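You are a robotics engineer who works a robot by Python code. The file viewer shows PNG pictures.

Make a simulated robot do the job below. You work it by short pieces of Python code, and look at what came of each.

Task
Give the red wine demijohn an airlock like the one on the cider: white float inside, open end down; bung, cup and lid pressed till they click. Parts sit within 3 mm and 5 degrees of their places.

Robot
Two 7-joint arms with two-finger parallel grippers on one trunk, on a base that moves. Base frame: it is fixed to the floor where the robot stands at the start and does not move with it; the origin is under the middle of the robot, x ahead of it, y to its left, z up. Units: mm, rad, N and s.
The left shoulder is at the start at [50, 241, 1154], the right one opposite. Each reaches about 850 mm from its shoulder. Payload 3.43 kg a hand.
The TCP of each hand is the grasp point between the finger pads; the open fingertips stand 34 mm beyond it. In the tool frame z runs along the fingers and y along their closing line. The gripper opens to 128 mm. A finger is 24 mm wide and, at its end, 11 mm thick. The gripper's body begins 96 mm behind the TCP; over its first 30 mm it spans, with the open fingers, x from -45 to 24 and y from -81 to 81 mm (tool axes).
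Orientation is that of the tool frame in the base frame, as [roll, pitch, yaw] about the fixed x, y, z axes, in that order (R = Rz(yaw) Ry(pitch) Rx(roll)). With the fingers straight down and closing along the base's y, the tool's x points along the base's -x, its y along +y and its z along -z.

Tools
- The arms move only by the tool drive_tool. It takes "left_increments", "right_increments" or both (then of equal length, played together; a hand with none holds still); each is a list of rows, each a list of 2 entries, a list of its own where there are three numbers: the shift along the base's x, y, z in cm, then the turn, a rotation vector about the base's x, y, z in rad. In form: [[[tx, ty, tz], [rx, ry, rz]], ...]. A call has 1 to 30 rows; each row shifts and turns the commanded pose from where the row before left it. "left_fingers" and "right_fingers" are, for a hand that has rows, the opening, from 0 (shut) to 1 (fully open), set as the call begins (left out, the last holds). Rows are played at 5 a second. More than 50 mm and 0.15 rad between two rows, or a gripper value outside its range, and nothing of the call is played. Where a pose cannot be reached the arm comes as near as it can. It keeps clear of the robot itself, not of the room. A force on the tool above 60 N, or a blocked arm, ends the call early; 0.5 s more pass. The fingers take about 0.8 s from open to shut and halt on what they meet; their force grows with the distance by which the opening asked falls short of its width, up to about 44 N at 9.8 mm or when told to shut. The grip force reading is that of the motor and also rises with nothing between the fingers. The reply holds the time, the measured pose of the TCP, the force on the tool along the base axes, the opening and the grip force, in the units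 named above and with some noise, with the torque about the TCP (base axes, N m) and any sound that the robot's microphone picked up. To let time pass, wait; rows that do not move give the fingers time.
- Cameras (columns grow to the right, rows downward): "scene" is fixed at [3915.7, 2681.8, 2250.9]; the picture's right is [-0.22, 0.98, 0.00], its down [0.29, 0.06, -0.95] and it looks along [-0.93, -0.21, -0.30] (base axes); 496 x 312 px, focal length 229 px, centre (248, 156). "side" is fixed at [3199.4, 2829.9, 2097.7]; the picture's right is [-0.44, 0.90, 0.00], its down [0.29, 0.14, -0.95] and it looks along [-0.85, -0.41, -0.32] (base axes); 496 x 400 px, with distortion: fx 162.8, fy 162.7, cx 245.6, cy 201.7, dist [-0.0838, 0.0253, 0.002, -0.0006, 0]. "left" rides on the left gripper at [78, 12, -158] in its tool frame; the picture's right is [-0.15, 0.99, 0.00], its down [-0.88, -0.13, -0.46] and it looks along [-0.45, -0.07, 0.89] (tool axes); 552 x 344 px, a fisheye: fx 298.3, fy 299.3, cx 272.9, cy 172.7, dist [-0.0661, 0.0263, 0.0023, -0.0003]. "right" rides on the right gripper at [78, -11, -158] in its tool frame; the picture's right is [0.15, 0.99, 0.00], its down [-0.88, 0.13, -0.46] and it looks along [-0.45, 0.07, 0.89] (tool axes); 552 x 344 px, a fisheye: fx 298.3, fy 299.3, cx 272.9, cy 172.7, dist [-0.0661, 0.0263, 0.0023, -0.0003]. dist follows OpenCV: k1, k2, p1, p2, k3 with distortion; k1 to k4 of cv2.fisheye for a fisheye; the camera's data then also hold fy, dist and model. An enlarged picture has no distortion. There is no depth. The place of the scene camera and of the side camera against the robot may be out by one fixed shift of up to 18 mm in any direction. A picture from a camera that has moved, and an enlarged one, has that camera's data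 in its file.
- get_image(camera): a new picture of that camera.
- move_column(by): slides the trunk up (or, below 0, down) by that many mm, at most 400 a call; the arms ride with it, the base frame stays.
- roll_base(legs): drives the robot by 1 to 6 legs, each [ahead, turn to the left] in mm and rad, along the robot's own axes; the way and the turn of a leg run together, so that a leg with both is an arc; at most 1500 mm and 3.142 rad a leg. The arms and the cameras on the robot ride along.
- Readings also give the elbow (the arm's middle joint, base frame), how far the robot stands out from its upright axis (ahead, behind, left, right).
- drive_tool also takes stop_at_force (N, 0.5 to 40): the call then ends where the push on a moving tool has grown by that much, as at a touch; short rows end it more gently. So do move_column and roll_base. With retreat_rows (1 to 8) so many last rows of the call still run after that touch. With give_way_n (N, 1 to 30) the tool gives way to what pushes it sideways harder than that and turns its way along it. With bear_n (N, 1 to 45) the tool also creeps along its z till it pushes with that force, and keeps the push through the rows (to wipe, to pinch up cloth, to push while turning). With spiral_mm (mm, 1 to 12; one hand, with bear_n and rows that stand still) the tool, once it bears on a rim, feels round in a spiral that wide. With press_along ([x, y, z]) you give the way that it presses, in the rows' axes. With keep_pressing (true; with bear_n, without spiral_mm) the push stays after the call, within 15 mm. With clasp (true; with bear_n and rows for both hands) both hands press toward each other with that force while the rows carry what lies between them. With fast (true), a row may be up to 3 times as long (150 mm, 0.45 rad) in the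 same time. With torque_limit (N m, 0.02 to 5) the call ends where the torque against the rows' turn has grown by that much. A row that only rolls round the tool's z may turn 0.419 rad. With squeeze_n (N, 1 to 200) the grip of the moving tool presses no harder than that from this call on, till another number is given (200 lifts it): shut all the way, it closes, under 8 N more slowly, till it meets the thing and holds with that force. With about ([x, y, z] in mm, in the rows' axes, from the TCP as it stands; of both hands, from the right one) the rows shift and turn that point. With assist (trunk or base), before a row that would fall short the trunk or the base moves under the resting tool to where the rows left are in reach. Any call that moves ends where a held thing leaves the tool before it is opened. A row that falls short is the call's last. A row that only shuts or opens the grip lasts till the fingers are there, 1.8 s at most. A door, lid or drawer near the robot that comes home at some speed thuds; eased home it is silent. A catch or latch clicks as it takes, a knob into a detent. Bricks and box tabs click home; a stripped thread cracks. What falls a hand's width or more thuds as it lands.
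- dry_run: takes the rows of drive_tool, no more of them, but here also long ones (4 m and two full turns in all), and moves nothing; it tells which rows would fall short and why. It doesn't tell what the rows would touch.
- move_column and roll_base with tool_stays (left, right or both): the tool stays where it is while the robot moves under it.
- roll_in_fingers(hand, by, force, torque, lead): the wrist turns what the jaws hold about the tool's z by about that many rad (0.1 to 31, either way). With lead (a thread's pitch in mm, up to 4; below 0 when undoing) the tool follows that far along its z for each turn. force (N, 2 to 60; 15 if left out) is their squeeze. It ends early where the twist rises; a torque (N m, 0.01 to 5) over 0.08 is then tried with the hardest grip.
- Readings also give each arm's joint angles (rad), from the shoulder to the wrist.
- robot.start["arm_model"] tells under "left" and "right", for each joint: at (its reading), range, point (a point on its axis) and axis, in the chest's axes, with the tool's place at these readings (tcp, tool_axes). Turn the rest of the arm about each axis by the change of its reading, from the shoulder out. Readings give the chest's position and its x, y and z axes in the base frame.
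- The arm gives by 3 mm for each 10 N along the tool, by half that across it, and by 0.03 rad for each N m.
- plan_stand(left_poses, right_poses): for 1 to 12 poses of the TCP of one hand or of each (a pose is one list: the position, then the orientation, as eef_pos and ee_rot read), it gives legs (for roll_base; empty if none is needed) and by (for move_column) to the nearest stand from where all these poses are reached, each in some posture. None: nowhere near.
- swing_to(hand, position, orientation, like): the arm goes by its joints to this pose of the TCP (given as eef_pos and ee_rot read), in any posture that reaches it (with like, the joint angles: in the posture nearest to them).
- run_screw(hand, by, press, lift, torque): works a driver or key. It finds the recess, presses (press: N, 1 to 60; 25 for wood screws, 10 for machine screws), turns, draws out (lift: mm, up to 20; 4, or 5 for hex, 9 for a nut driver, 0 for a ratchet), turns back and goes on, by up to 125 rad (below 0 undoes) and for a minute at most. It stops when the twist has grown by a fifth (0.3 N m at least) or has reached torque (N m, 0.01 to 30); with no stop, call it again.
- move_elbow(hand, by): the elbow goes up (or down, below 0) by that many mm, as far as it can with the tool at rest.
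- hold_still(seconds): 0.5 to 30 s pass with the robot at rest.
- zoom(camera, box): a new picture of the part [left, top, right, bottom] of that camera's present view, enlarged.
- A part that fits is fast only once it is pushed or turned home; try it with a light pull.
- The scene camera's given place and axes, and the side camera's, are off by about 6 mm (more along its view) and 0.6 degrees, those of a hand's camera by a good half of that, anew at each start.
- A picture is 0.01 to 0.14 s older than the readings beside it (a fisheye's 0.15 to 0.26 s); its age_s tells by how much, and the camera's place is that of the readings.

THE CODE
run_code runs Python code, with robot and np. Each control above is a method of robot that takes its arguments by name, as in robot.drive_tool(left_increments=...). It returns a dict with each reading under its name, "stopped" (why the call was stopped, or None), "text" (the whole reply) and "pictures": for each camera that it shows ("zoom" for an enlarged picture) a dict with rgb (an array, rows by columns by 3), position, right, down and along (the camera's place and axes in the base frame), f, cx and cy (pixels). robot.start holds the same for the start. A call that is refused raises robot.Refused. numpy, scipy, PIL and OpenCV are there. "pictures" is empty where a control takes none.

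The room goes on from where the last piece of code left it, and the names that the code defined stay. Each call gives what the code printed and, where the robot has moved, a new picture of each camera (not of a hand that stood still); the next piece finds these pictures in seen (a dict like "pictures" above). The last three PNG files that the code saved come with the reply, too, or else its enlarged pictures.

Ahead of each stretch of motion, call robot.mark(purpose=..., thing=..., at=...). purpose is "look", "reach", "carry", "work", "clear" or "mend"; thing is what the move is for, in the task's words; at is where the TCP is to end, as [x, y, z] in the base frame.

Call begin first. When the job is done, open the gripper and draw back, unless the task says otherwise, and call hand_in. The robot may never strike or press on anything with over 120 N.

Request:
begin()

```text
The code runs in /workdir/runs/start0.
time_s: 0.0
left_eef_pos: [425.9, 116.5, 1025.7]
left_ee_rot: [3.142, 0.001, -3.14]
left_ft_force: [-0.1, -0.3, 0.6]
left_ft_torque: [-0.02, -0.01, -0.02]
left_grip_width: 128.1
left_grasp_force: 0.1
left_joint angles: [1.794, 0.569, -1.503, 1.801, -1.342, 1.709, -1.883]
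left_elbow: [315.3, 391.5, 1215.3]
right_eef_pos: [301.5, -219.1, 1154.7]
right_ee_rot: [3.141, 0.003, 3.141]
right_ft_force: [0.6, 0.0, -0.6]
right_ft_torque: [0.0, -0.02, 0.0]
right_grip_width: 128.0
right_grasp_force: 0.1
right_joint angles: [-0.194, 2.36, 0.817, 2.068, -0.661, 1.562, -2.227]
right_elbow: [109.4, -450.6, 1379.5]
trunk travel left (down, up): [-325.0, 76.0]
robot x, y, heading: [0.4, -1.8, -0.002]
stands out: [470.0, 280.0, 450.0, 521.0]
chest position: [0.4, 1.2, 1153.6]
chest axes: [[1.0, 0.0, 0.0], [0.0, 1.0, 0.0], [0.0, 0.0, 1.0]]
at 0 s; pictures: scene, right, left, side
```

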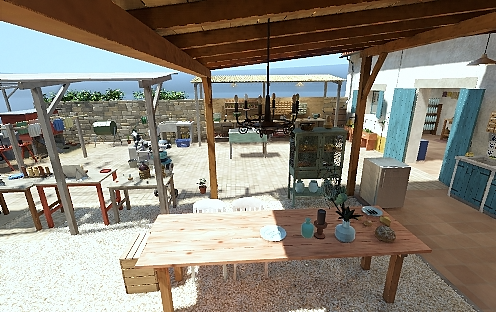

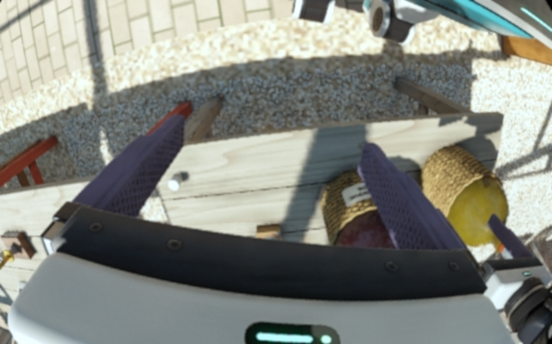

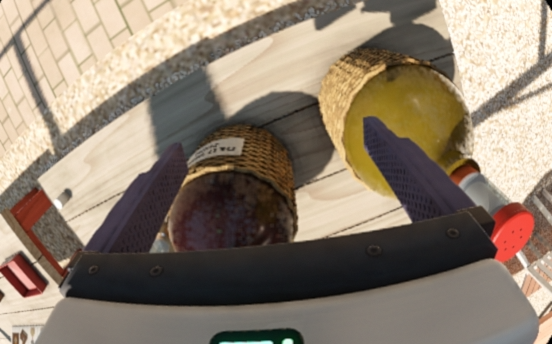

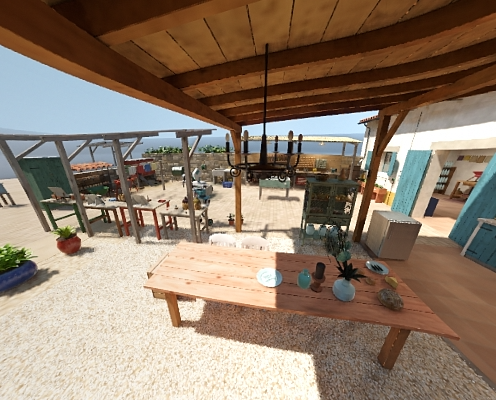

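```python
import numpy as np, cv2
from PIL import Image
print(robot.start.keys())
for k,v in robot.start['pictures'].items():
    print(k,{a:b for a,b in v.items() if a!='rgb'}, v['rgb'].shape)
print(robot.start['arm_model'])
z=robot.zoom(camera='scene',box=[100,130,190,210])
print(z['text'])
Image.fromarray(z['pictures']['zoom']['rgb']).save('z1.png')
z=robot.zoom(camera='side',box=[155,175,225,235])
Image.fromarray(z['pictures']['zoom']['rgb']).save('z2.png')
print({a:b for a,b in z['pictures']['zoom'].items() if a!='rgb'}, z['pictures']['zoom']['rgb'].shape)
```

```text
dict_keys(['stopped', 'text', 'time_s', 'left_eef_pos', 'left_ee_rot', 'left_ft_force', 'left_ft_torque', 'left_grip_width', 'left_grasp_force', 'left_joint angles', 'left_elbow', 'right_eef_pos', 'right_ee_rot', 'right_ft_force', 'right_ft_torque', 'right_grip_width', 'right_grasp_force', 'right_joint angles', 'right_elbow', 'trunk travel left (down, up)', 'robot x, y, heading', 'stands out', 'chest position', 'chest axes', 'pictures', 'arm_model'])
scene {'position': array([3915.7, 2681.8, 2250.9]), 'right': array([-0.2175,  0.9761,  0.    ]), 'down': array([ 0.2904,  0.0647, -0.9547]), 'along': array([-0.9319, -0.2076, -0.2976]), 'f': 228.6, 'cx': 248.0, 'cy': 156.0, 'age_s': 0.114} (312, 496, 3)
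right {'position': array([ 222.4, -231.5, 1312.8]), 'right': array([-1.446e-01,  9.895e-01, -5.000e-04]), 'down': array([0.8799, 0.1288, 0.4575]), 'along': array([ 0.4528,  0.0658, -0.8893]), 'f': 298.3, 'cx': 272.9, 'cy': 172.7, 'fy': 299.3, 'dist': array([-0.0661,  0.0263,  0.0023, -0.0003]), 'model': 'fisheye', 'age_s': 0.209} (344, 552, 3)
left {'position': array([ 348. ,  127.4, 1182.7]), 'right': array([1.445e-01, 9.895e-01, 5.000e-04]), 'down': array([ 0.88  , -0.1288,  0.457 ]), 'along': array([ 0.4523, -0.0657, -0.8895]), 'f': 298.3, 'cx': 272.9, 'cy': 172.7, 'fy': 299.3, 'dist': array([-0.0661,  0.0263,  0.0023, -0.0003]), 'model': 'fisheye', 'age_s': 0.241} (344, 552, 3)
side {'position': array([3199.4, 2829.9, 2097.7]), 'right': array([-0.436 ,  0.8999,  0.    ]), 'down': array([ 0.2865,  0.1388, -0.948 ]), 'along': array([-0.8531, -0.4133, -0.3183]), 'f': 162.8, 'cx': 245.6, 'cy': 201.7, 'fy': 162.7, 'dist': array([-0.0838,  0.0253,  0.002 , -0.0006,  0.    ]), 'model': 'radial', 'age_s': 0.078} (400, 496, 3)
{'left': {'at': [1.79367, 0.56828, -1.50238, 1.80188, -1.34303, 1.70868, -1.88391], 'range': [[-1.15192, 2.96706], [-0.40143, 2.56563], [-2.56563, 2.56563], [0.03491, 2.51327], [-2.86234, 2.86234], [-2.00713, 2.00713], [-3.00197, 3.00197]], 'point': [[50.0, 176.8, 0.0], [50.0, 241.2, 0.0], [126.4, 291.2, 17.3], [315.0, 391.2, 61.5], [362.8, 307.4, 79.2], [425.4, 115.3, 107.3], [425.4, 115.3, 52.3]], 'axis': [[0.0, -1.0, 0.0], [-0.2211, 0.0, 0.9752], [-0.8219, -0.5382, -0.1863], [0.2565, -0.0576, -0.9648], [-0.3069, 0.9417, -0.1378], [0.9508, 0.3099, 0.0002], [-0.0003, 0.0003, 1.0]], 'slides': [False, False, False, False, False, False, False], 'tcp': [425.4, 115.2, -128.7], 'tool_axes': [[-1.0, -0.0019, -0.0003], [-0.0019, 1.0, -0.0003], [0.0003, -0.0003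, -1.0]]}, 'right': {'at': [-0.19443, 2.36056, 0.81699, 2.06752, -0.66165, 1.56277, -2.22721], 'range': [[-1.15192, 2.96706], [-0.40143, 2.56563], [-2.56563, 2.56563], [0.03491, 2.51327], [-2.86234, 2.86234], [-2.00713, 2.00713], [-3.00197, 3.00197]], 'point': [[50.0, -176.7, 0.0], [50.0, -241.1, 0.0], [62.8, -306.6, 64.8], [107.9, -449.0, 223.4], [176.5, -380.6, 238.7], [301.3, -219.3, 237.6], [301.5, -219.2, 182.6]], 'axis': [[0.0, -1.0, 0.0], [-0.9812, 0.0, 0.1932], [0.1372, -0.704, 0.6968], [-0.6223, 0.486, 0.6136], [0.6122, 0.7907, -0.0055], [-0.7907, 0.6122, -0.001], [0.0023, 0.0015, -1.0]], 'slides': [False, False, False, False, False, False, False], 'tcp': [301.9, -218.9, 1.6], 'tool_axes': [[-1.0, 0.0024, -0.0023], [0.0024, 1.0, 0.0015], [0.0023, 0.0015, -1.0]]}}
3.90 times; it has an f, cx and cy of its own
{'position': array([3199.4, 2829.9, 2097.7]), 'right': array([-0.436 ,  0.8999,  0.    ]), 'down': array([ 0.2865,  0.1388, -0.948 ]), 'along': array([-0.8531, -0.4133, -0.3183]), 'f': 1041.9, 'cx': 611.7, 'cy': 176.2, 'age_s': 0.078} (394, 496, 3)
at 0 s; pictures: z1.png, z2.png
```

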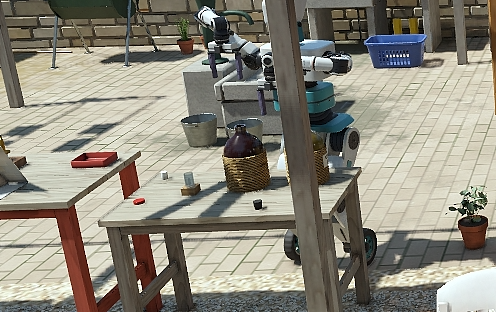

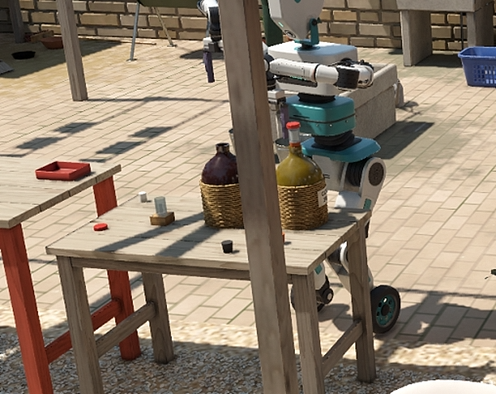

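```python
def zm(cam,box,name=None,scale=2):
    z=robot.zoom(camera=cam,box=box)
    p=z['pictures']['zoom']
    if name:
        im=Image.fromarray(p['rgb']); im=im.resize((im.width*scale,im.height*scale),Image.BICUBIC); im.save(name)
    return p
Z={}
Z['sc1']=zm('scene',[118,150,158,176],'z1.png')
Z['sd1']=zm('side',[164,190,194,214],'z2.png')
Z['sd2']=zm('side',[182,189,210,215],'z3.png')
for k,p in Z.items(): print(k,{a:b for a,b in p.items() if a!='rgb'}, p['rgb'].shape)
```

```text
sc1 {'position': array([3915.7, 2681.8, 2250.9]), 'right': array([-0.2175,  0.9761,  0.    ]), 'down': array([ 0.2904,  0.0647, -0.9547]), 'along': array([-0.9319, -0.2076, -0.2976]), 'f': 2742.9, 'cx': 1568.0, 'cy': 72.0, 'age_s': 0.114} (312, 496, 3)
sd1 {'position': array([3199.4, 2829.9, 2097.7]), 'right': array([-0.436 ,  0.8999,  0.    ]), 'down': array([ 0.2865,  0.1388, -0.948 ]), 'along': array([-0.8531, -0.4133, -0.3183]), 'f': 2262.0, 'cx': 1187.8, 'cy': 194.5, 'age_s': 0.078} (394, 496, 3)
sd2 {'position': array([3199.4, 2829.9, 2097.7]), 'right': array([-0.436 ,  0.8999,  0.    ]), 'down': array([ 0.2865,  0.1388, -0.948 ]), 'along': array([-0.8531, -0.4133, -0.3183]), 'f': 2262.0, 'cx': 943.6, 'cy': 193.2, 'age_s': 0.078} (394, 496, 3)
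at 0 s; pictures: z1.png, z2.png, z3.png
```

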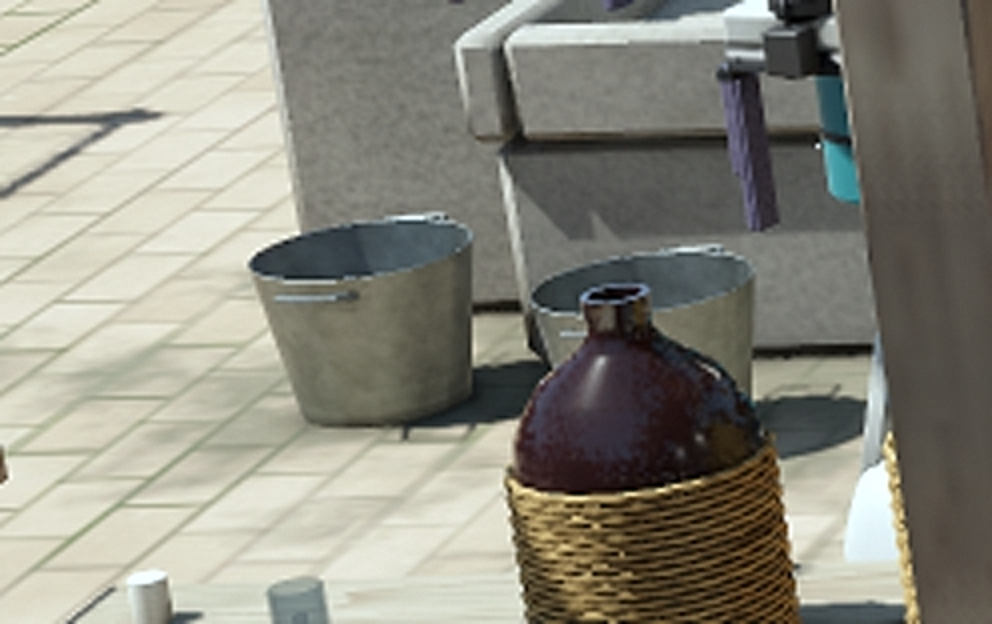

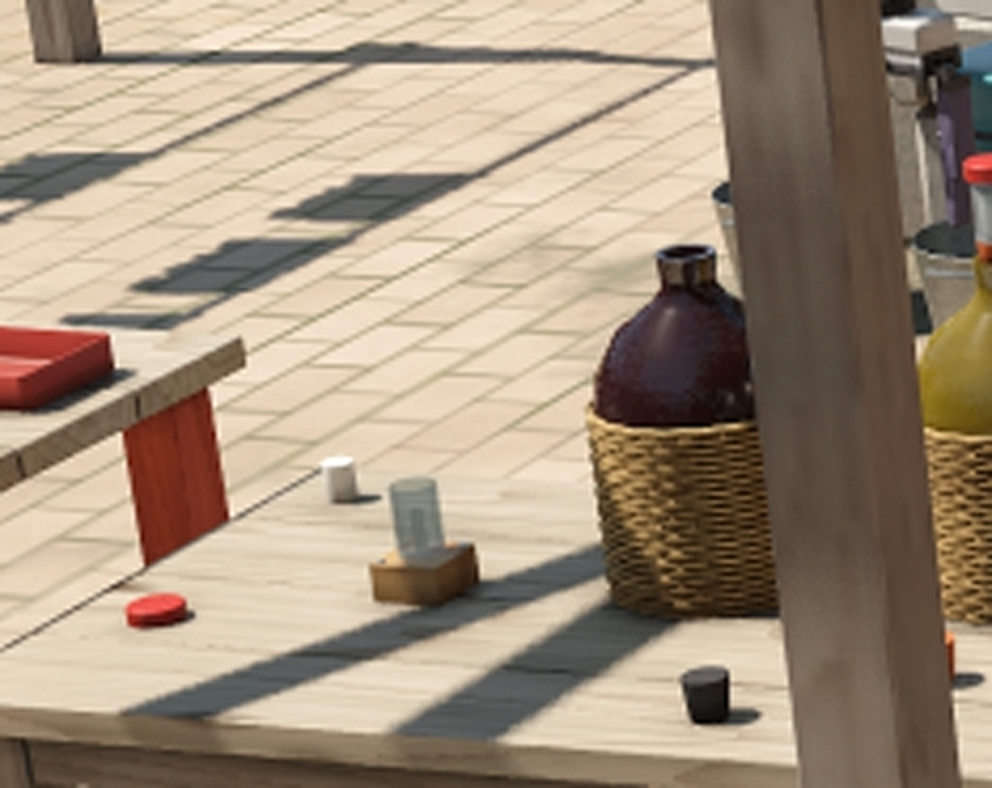

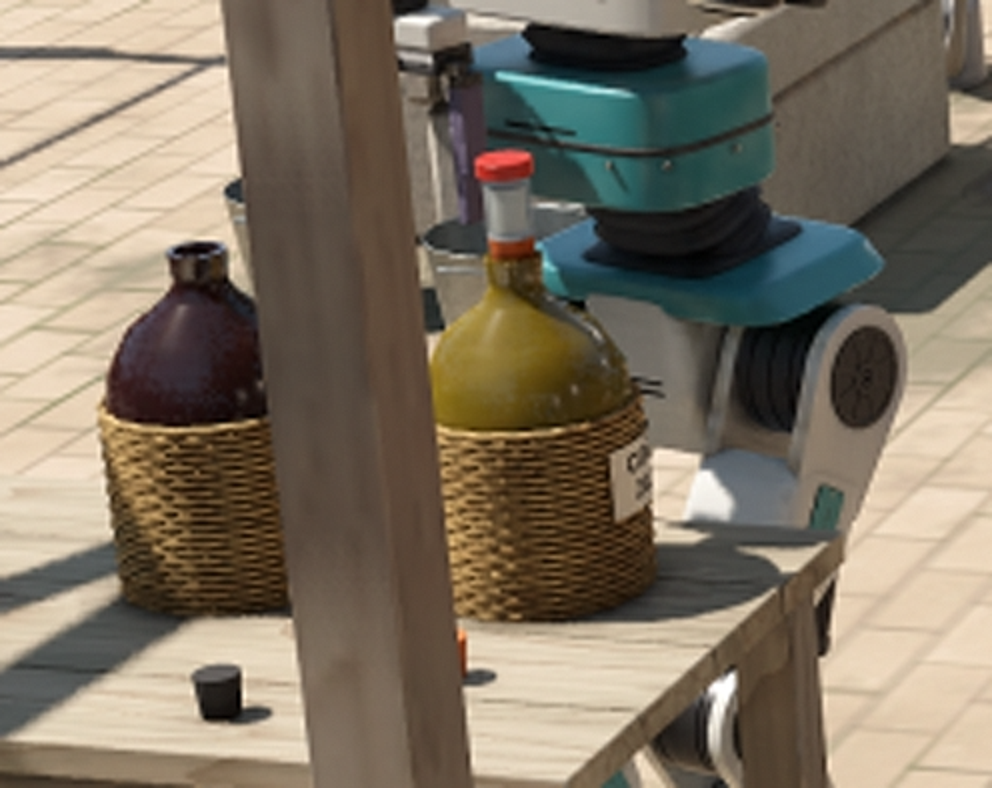

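```python
Z['sc2']=zm('scene',[118,168,158,194],'z1.png')
Z['sc3']=zm('scene',[140,160,180,186],'z2.png')
Z['sc4']=zm('scene',[140,175,180,201],'z3.png')
```

```text
at 0 s; pictures: z1.png, z2.png, z3.png
```

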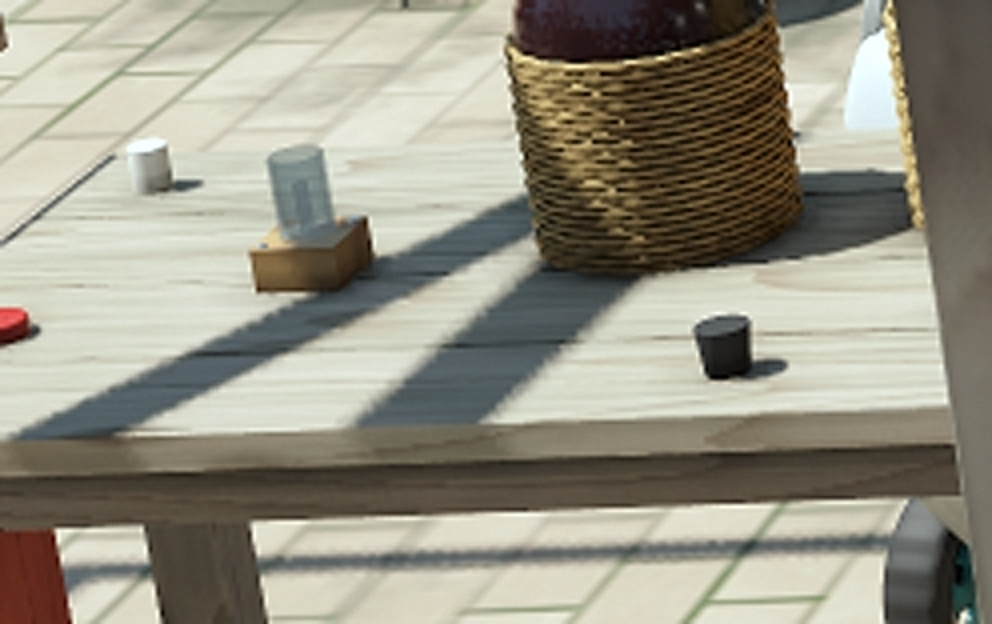

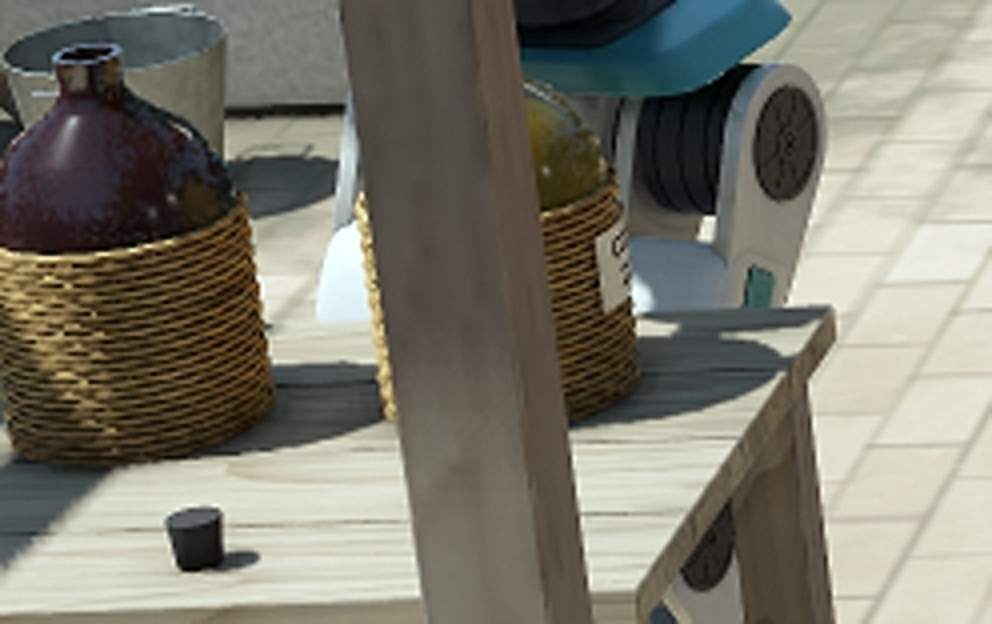

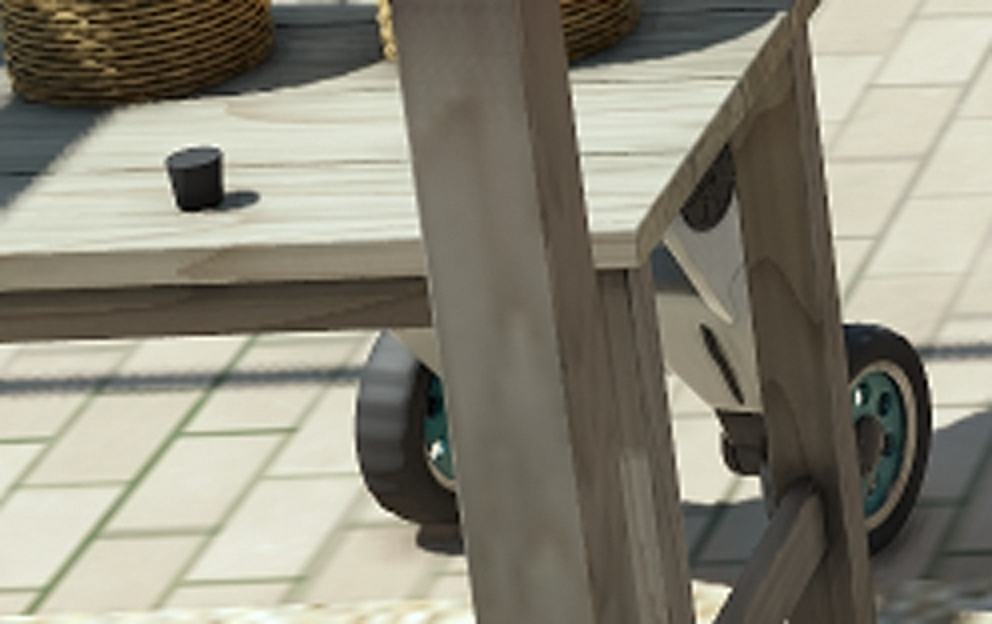

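```python
Z['l1']=zm('left',[420,130,552,290],'z1.png')
Z['r1']=zm('right',[140,150,300,260],'z2.png')
Z['r2']=zm('right',[300,120,530,270],'z3.png')
for k in ['l1','r1','r2']:
    p=Z[k]; print(k,{a:b for a,b in p.items() if a!='rgb'}, p['rgb'].shape)
```

```text
l1 {'position': array([ 348. ,  127.4, 1182.7]), 'right': array([1.445e-01, 9.895e-01, 5.000e-04]), 'down': array([ 0.88  , -0.1288,  0.457 ]), 'along': array([ 0.4523, -0.0657, -0.8895]), 'f': 513.5, 'cx': -283.2, 'cy': 159.0, 'age_s': 0.241} (552, 552, 3)
r1 {'position': array([ 222.4, -231.5, 1312.8]), 'right': array([-1.446e-01,  9.895e-01, -5.000e-04]), 'down': array([0.8799, 0.1288, 0.4575]), 'along': array([ 0.4528,  0.0658, -0.8893]), 'f': 923.2, 'cx': 464.5, 'cy': 161.7, 'age_s': 0.209} (552, 552, 3)
r2 {'position': array([ 222.4, -231.5, 1312.8]), 'right': array([-1.446e-01,  9.895e-01, -5.000e-04]), 'down': array([0.8799, 0.1288, 0.4575]), 'along': array([ 0.4528,  0.0658, -0.8893]), 'f': 447.0, 'cx': -41.0, 'cy': 221.8, 'age_s': 0.209} (552, 552, 3)
at 0 s; pictures: z1.png, z2.png, z3.png
```

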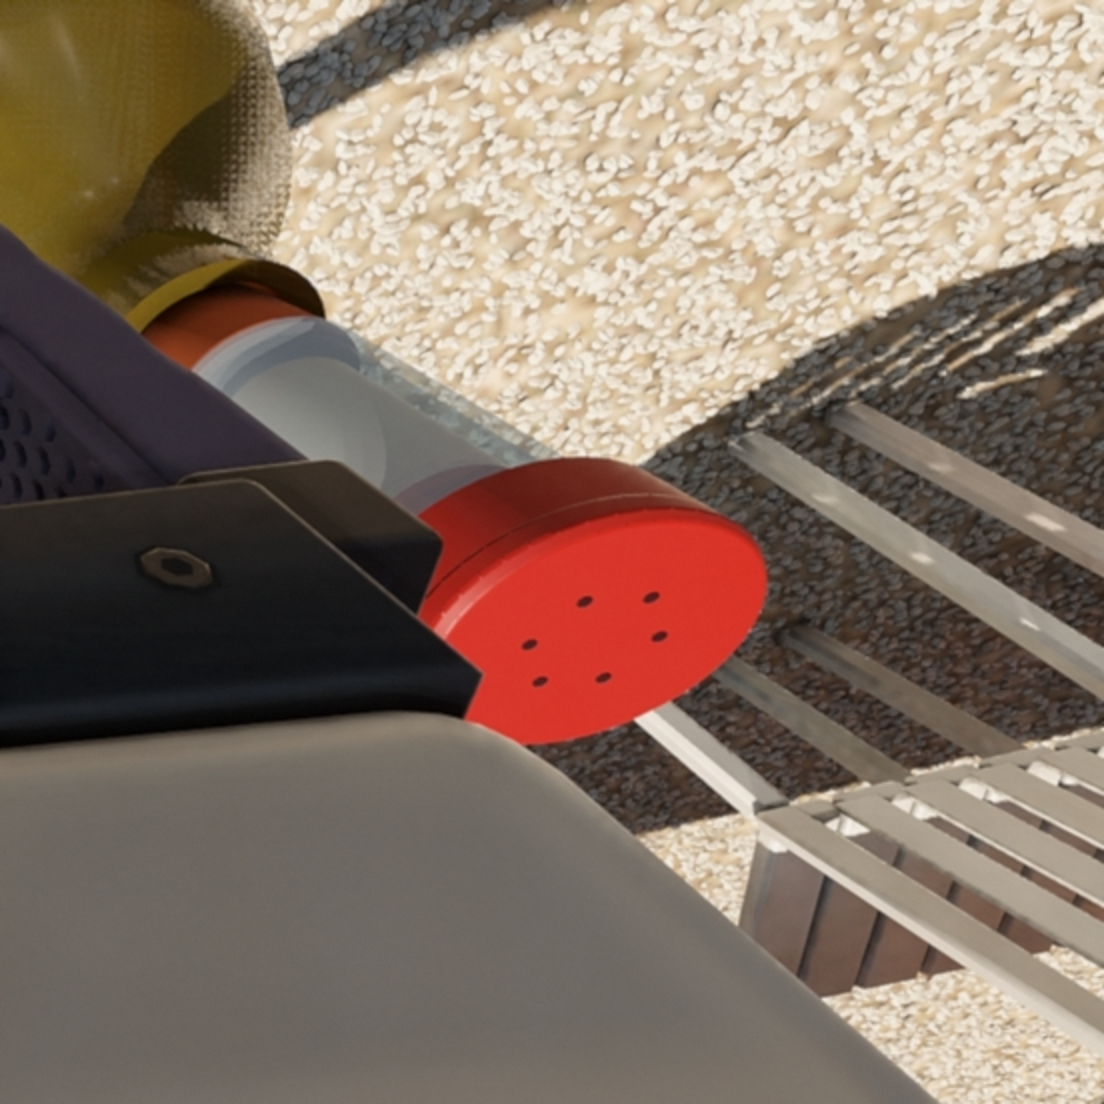

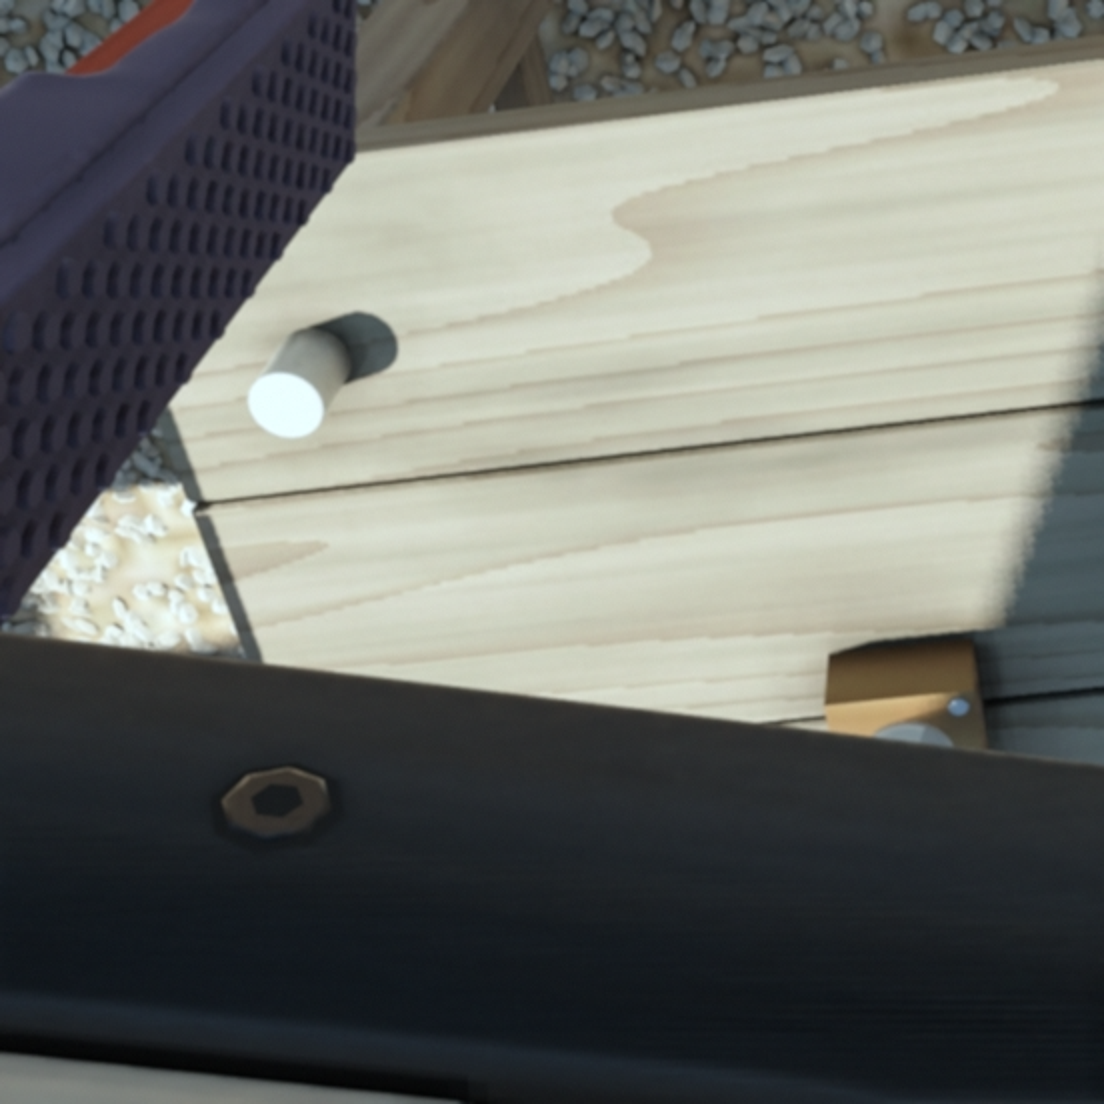

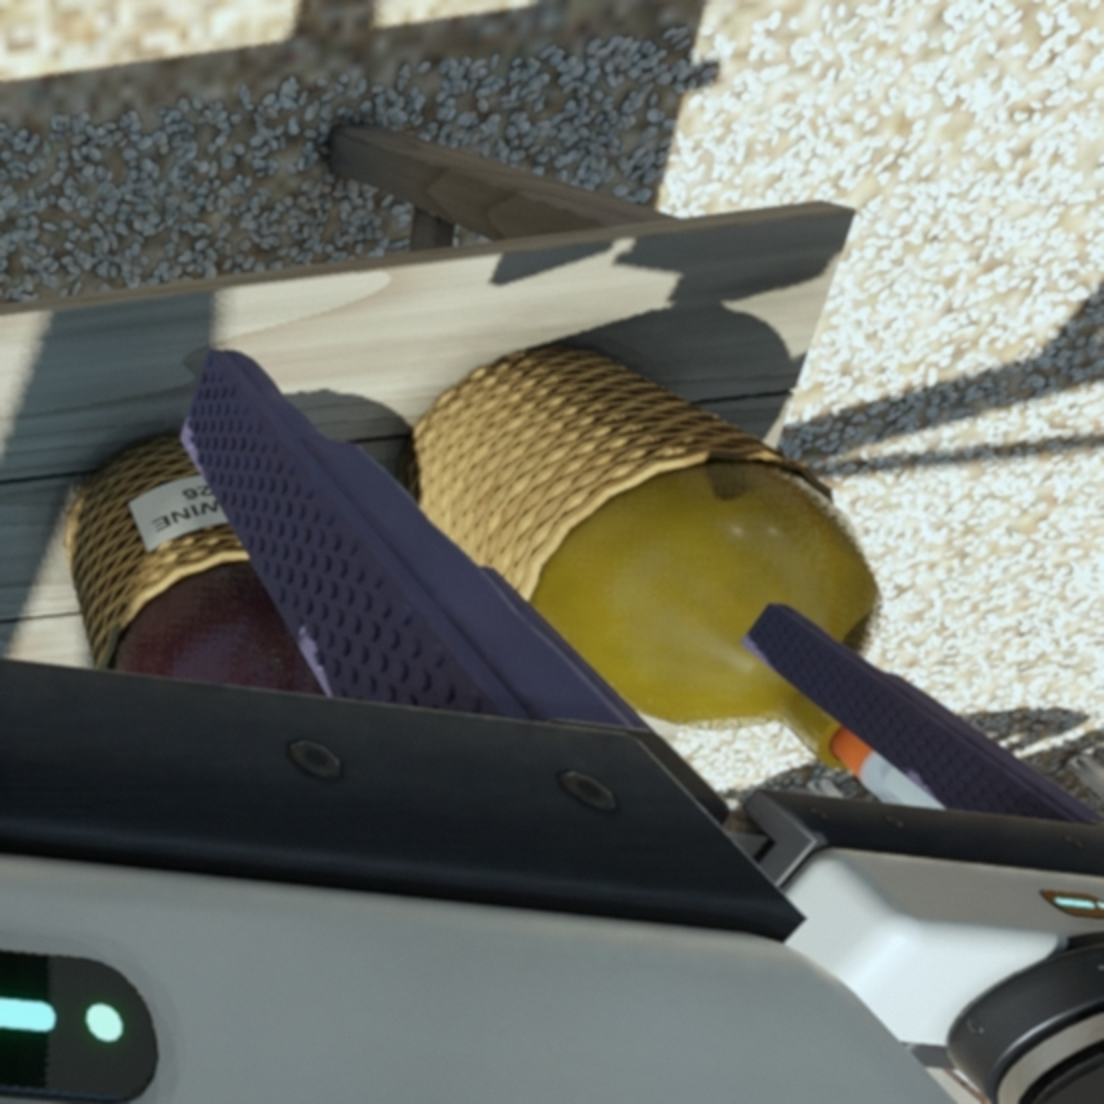

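```python
from scipy.spatial.transform import Rotation as Rot
np.set_printoptions(precision=1,suppress=True,linewidth=160)
def ray(p,u,v):
    if p.get('model')=='fisheye':
        K=np.array([[p['f'],0,p['cx']],[0,p['fy'],p['cy']],[0,0,1]])
        xy=cv2.fisheye.undistortPoints(np.array([[[u,v]]],float),K,np.array(p['dist'],float))[0,0]
    elif p.get('model')=='radial':
        K=np.array([[p['f'],0,p['cx']],[0,p['fy'],p['cy']],[0,0,1]])
        xy=cv2.undistortPoints(np.array([[[u,v]]],float),K,np.array(p['dist'],float))[0,0]
    else:
        xy=[(u-p['cx'])/p['f'],(v-p['cy'])/p['f']]
    d=xy[0]*np.array(p['right'])+xy[1]*np.array(p['down'])+np.array(p['along'])
    return np.array(p['position'],float),d/np.linalg.norm(d)
def proj(p,X):
    X=np.atleast_2d(np.array(X,float))-p['position']
    c=np.stack([X@p['right'],X@p['down'],X@p['along']],1)
    if p.get('model')=='fisheye':
        K=np.array([[p['f'],0,p['cx']],[0,p['fy'],p['cy']],[0,0,1]])
        return cv2.fisheye.projectPoints(c[None],np.zeros(3),np.zeros(3),K,np.array(p['dist'],float))[0][0]
    if p.get('model')=='radial':
        K=np.array([[p['f'],0,p['cx']],[0,p['fy'],p['cy']],[0,0,1]])
        return cv2.projectPoints(c,np.zeros(3),np.zeros(3),K,np.array(p['dist'],float))[0][:,0]
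    return np.stack([p['cx']+p['f']*c[:,0]/c[:,2],p['cy']+p['f']*c[:,1]/c[:,2]],1)
def tri(rays):
    A=np.zeros((3,3));b=np.zeros(3)
    for o,d in rays:
        M=np.eye(3)-np.outer(d,d);A+=M;b+=M@o
    X=np.linalg.solve(A,b)
    return X,[round(float(np.linalg.norm(np.cross(X-o,d))),1) for o,d in rays]
def atz(r,z):
    o,d=r; return o+d*(z-o[2])/d[2]
def R2(k,u,v,s=2): return ray(Z[k],u/s,v/s)
print('float top',tri([R2('r1',286,403),R2('sc2',147,146),R2('sd1',338,463)]))
print('float top',tri([R2('r1',286,403),R2('sc2',147,146)]),tri([R2('r1',286,403),R2('sd1',338,463)]))
print('neck',tri([R2('sc1',615,293),R2('sd1',686,252)]))
print('cider lid',tri([R2('l1',595,635),R2('sd2',504,158)]))
print('cup top',tri([R2('sc2',295,152),R2('sd1',412,485)]))
print('black',tri([R2('sc2',723,323),R2('sd1',705,674)]))
print('table corner',tri([R2('sc3',833,308),R2('sd2',843,531),R2('r2',852,210)]))
print('table corner',tri([R2('sc3',833,308),R2('r2',852,210)]),tri([R2('sd2',843,531),R2('r2',852,210)]))
print('screw',tri([R2('sc2',349,221),R2('r1',958,707)]))
```

```text
float top (array([ 593.4, -417.5,  722.9]), [3.3, 42.0, 43.5])
float top (array([ 599.7, -414.9,  689.7]), [13.9, 13.9]) (array([ 584.7, -421. ,  754.6]), [17.1, 17.1])
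neck (array([ 729.6,  157.8, 1037.1]), [34.6, 34.6])
cider lid (array([ 460.3,  245.1, 1091.4]), [7.0, 7.0])
cup top (array([855.8, -33.6, 852. ]), [36.2, 36.2])
black (array([939.7, 353.3, 792.6]), [33.9, 33.9])
table corner (array([271.6, 419.5, 692.1]), [38.5, 37.3, 6.1])
table corner (array([273.9, 442.5, 664. ]), [9.6, 9.6]) (array([264.2, 394.5, 720.6]), [0.6, 0.6])
screw (array([ 710.5, -141.6,  693.3]), [7.5, 7.5])
at 0 s; pictures: none, as the robot has not moved
```

```python
tips={'R+':[301.5,-219.1+69,1120.7],'R-':[301.5,-219.1-69,1120.7],'L+':[425.9,116.5+69,991.7],'L-':[425.9,116.5-69,991.7]}
for k,v in tips.items(): print(k,proj(robot.start['pictures']['scene'],v),proj(robot.start['pictures']['side'],v))
Z['sc5']=zm('scene',[124,136,164,162],'z1.png')
Z['sd5']=zm('side',[174,178,204,202],'z2.png')
for k,v in tips.items(): print(k,2*proj(Z['sc5'],v),2*proj(Z['sd5'],v))
```

```text
R+ [[142.6 147.8]] [[188.7 189. ]]
R- [[136.2 147.4]] [[184.7 188.5]]
L+ [[155.5 157.5]] [[196.  196.9]]
L- [[148.7 157. ]] [[191.6 196.2]]
R+ [[463.9 283.5]] [[491.3 369.2]]
R- [[309.6 273.4]] [[375.7 353. ]]
L+ [[771.8 516. ]] [[700.  592.9]]
L- [[610. 504.]] [[575.2 572.4]]
at 0 s; pictures: z1.png, z2.png
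```

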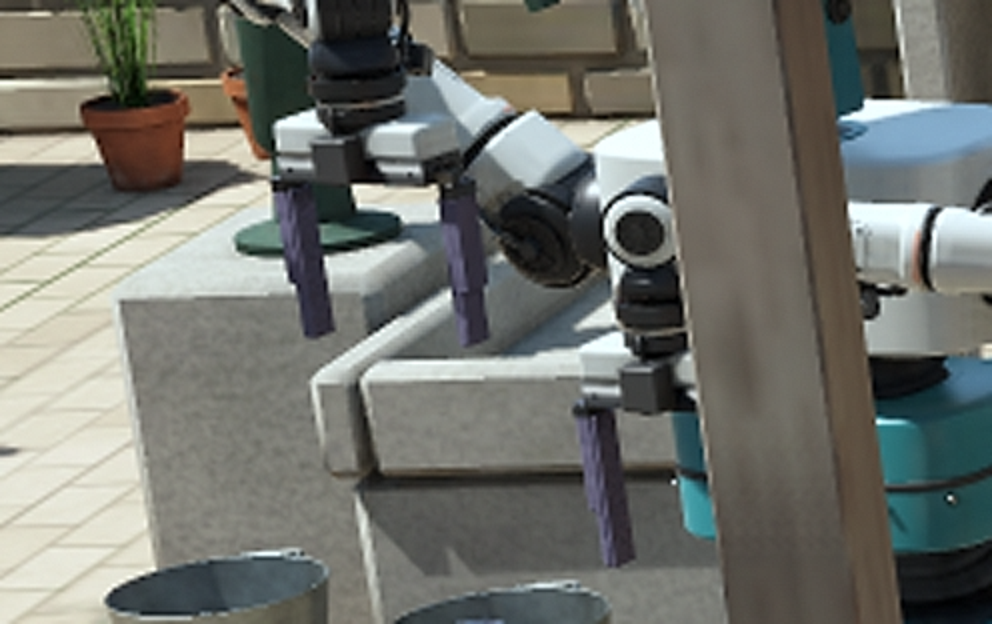

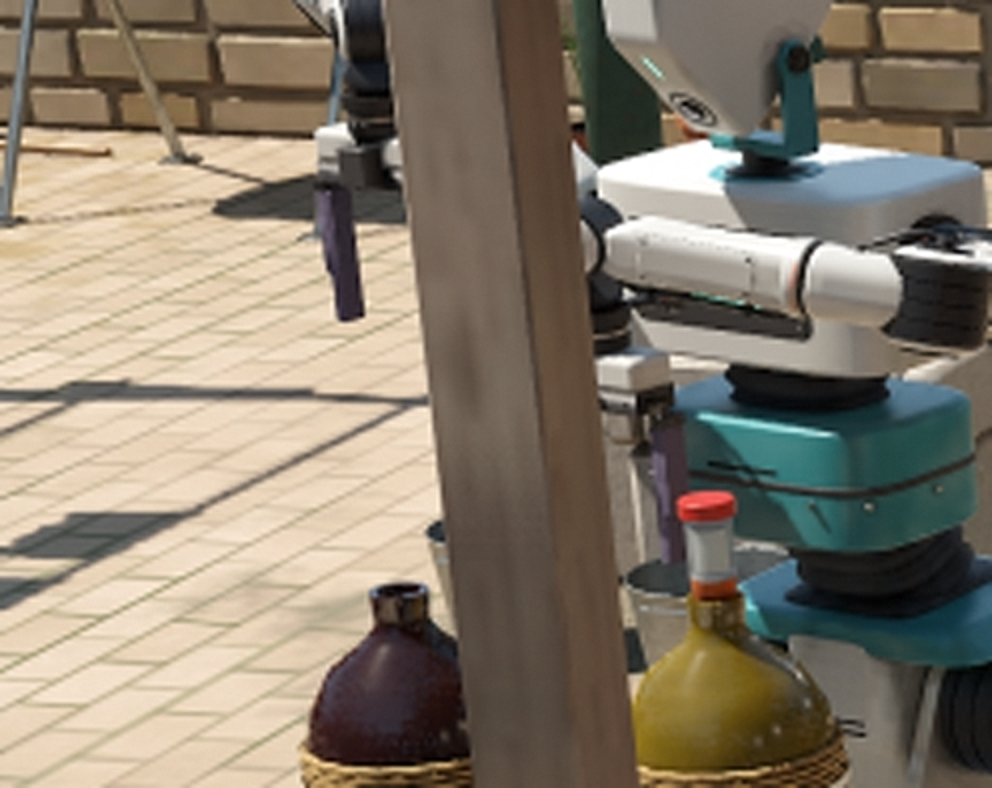

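```python
def rot_between(A,B):
    r,_=Rot.align_vectors(np.array(B),np.array(A)); return r
def corr(k,obs):
    p=Z[k];A=[];B=[]
    for n,(u,v) in obs.items():
        o,d=ray(p,u/2,v/2); t=np.array(tips[n])-o; A.append(d);B.append(t/np.linalg.norm(t))
    a=np.mean(A,0);b=np.mean(B,0);a/=np.linalg.norm(a);b/=np.linalg.norm(b)
    return Rot.from_rotvec(np.cross(a,b))
CR={'sc':corr('sc5',{'R+':(474,343),'R-':(319,334),'L-':(620,564)}),'sd':corr('sd5',{'R-':(351,319),'L+':(675,561)})}
def R2(k,u,v,s=2):
    o,d=ray(Z[k],u/s,v/s)
    if k[:2] in CR: d=CR[k[:2]].apply(d)
    return o,d
print('float top',tri([R2('r1',286,403),R2('sc2',147,146),R2('sd1',338,463)]))
print('neck',tri([R2('sc1',615,293),R2('sd1',686,252)]))
print('cider lid',tri([R2('l1',595,635),R2('sd2',504,158)]))
print('cup top',tri([R2('sc2',295,152),R2('sd1',412,485)]))
print('black',tri([R2('sc2',723,323),R2('sd1',705,674)]))
print('table corner',tri([R2('sc3',833,308),R2('sd2',843,531),R2('r2',852,210)]))
print('screw',tri([R2('sc2',349,221),R2('r1',958,707)]))
```

```text
float top (array([ 584.7, -414.3,  730.9]), [0.2, 2.1, 2.1])
neck (array([587.6,  37.7, 990.6]), [0.3, 0.3])
cider lid (array([ 480.2,  277.5, 1071.6]), [0.6, 0.6])
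cup top (array([ 730.9, -150.9,  802.2]), [0.3, 0.3])
black (array([834.8, 267.1, 748.3]), [0.2, 0.2])
table corner (array([265.2, 421. , 697.5]), [3.9, 1.8, 2.1])
screw (array([ 687.1, -152.5,  730.4]), [0.4, 0.4])
at 0 s; pictures: none, as the robot has not moved
```

```python
Z['sc6']=zm('scene',[112,174,132,187],'z1.png')
Z['sd6']=zm('side',[190,191,202,201],'z2.png')
Z['sd7']=zm('side',[188,205,202,215],'z3.png')
print('lid',atz(R2('sd1',156,603),712))
print('orange edge',atz(R2('sd2',462,675),700),atz(R2('sd2',466,630),730))
print('far corners',atz(R2('sc4',637,234),700),atz(R2('sc2',115,156),700),atz(R2('sd2',570,783),700))
for k in ['sc6','sd6','sd7']:
    p=Z[k]; print(k,p['f'],p['cx'],p['cy'], p['rgb'].shape)
```

```text
lid [ 855.2 -322.   712. ]
orange edge [669.2 356.3 700. ] [649.6 346.6 730. ]
far corners [795.3 578.6 700. ] [ 543.5 -481.6  700. ] [797.  577.9 700. ]
sc6 3657.2 2264.0 -236.0 (312, 496, 3)
sd6 2262.0 942.3 277.8 (394, 496, 3)
sd7 2262.0 956.9 81.3 (394, 496, 3)
at 0 s; pictures: z1.png, z2.png, z3.png
```

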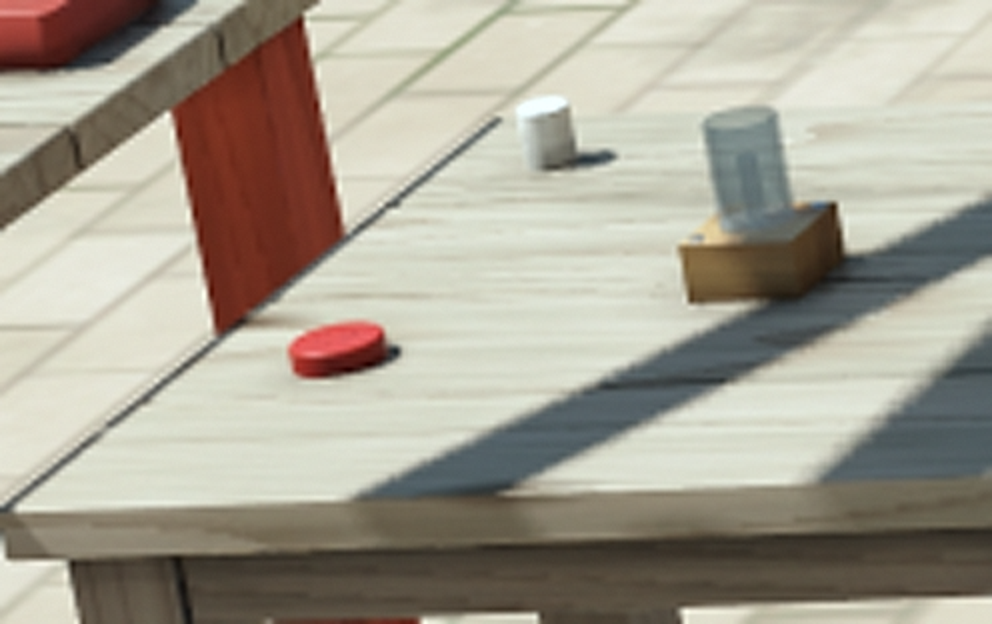

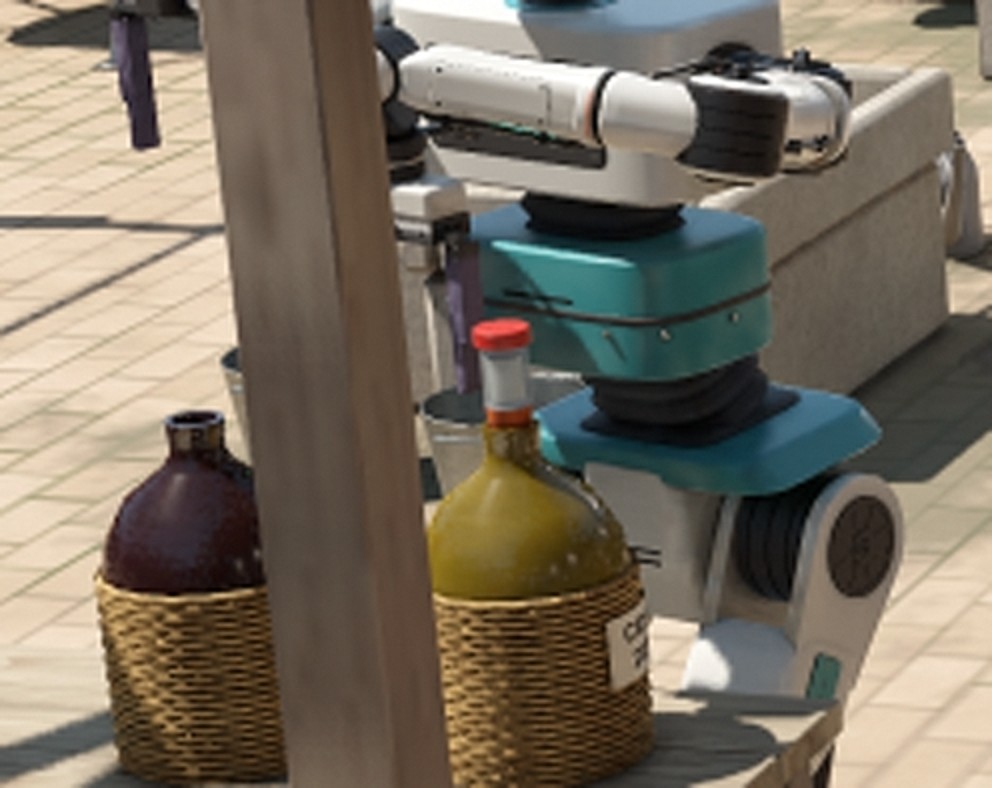

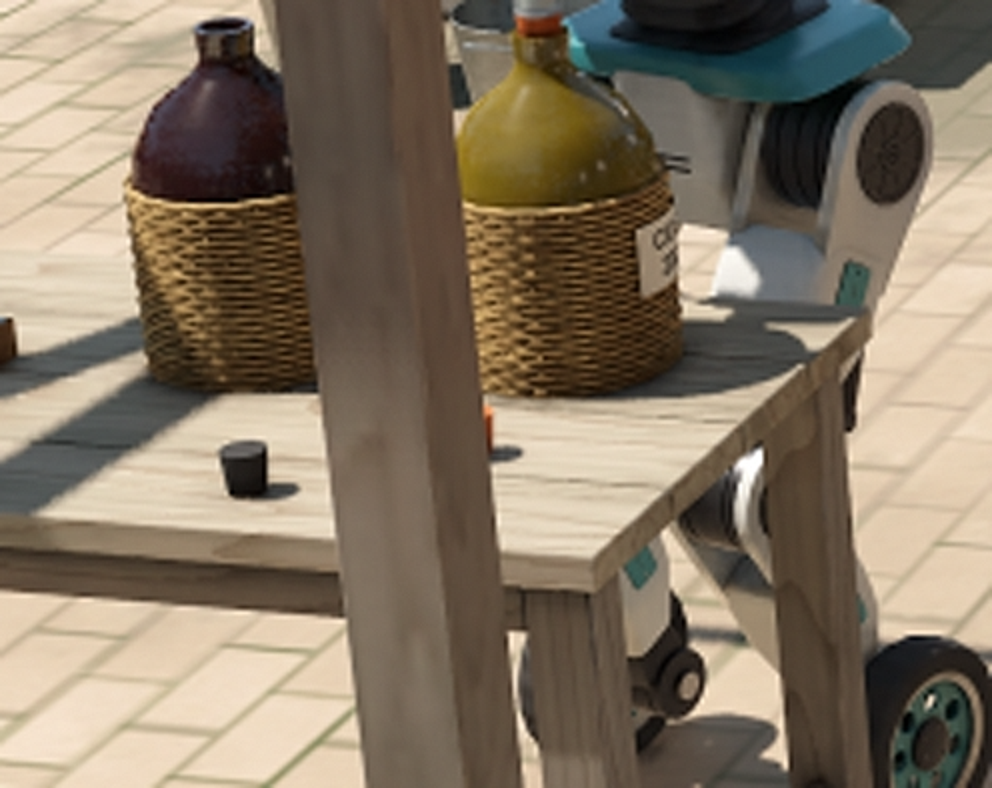

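```python
Z['sc7']=zm('scene',[135,155,205,215],'z1.png')
Z['sd8']=zm('side',[182,196,222,236],'z2.png')
Z['l2']=zm('left',[0,0,552,344],'z3.png')
D=[np.pi,0,np.pi]
def ps(**k):
    try:
        r=robot.plan_stand(**k); print(r['text'] if r else r)
    except Exception as e: print('ERR',e)
ps(left_poses=[[665,335,725]+D,[588,38,1030]+D,[588,38,1100]+D])
ps(right_poses=[[700,-165,770]+D,[585,-414,740]+D,[855,-322,730]+D,[588,38,1030]+D,[588,38,1130]+D])
ps(left_poses=[[665,335,725]+D,[588,38,1030]+D,[588,38,1100]+D],right_poses=[[700,-165,770]+D,[585,-414,740]+D,[855,-322,730]+D,[588,38,1030]+D,[588,38,1130]+D])
```

```text
legs: [[150.0, 0.0], [0.0, -0.262]]
by: 0.0
legs: [[0.0, -0.321], [237.2, 0.0], [0.0, 0.845]]
by: -100.0
legs: [[225.0, 0.0], [0.0, 0.262]]
by: -100.0
at 0 s; pictures: scene, side, z1.png, z2.png, z3.png
```

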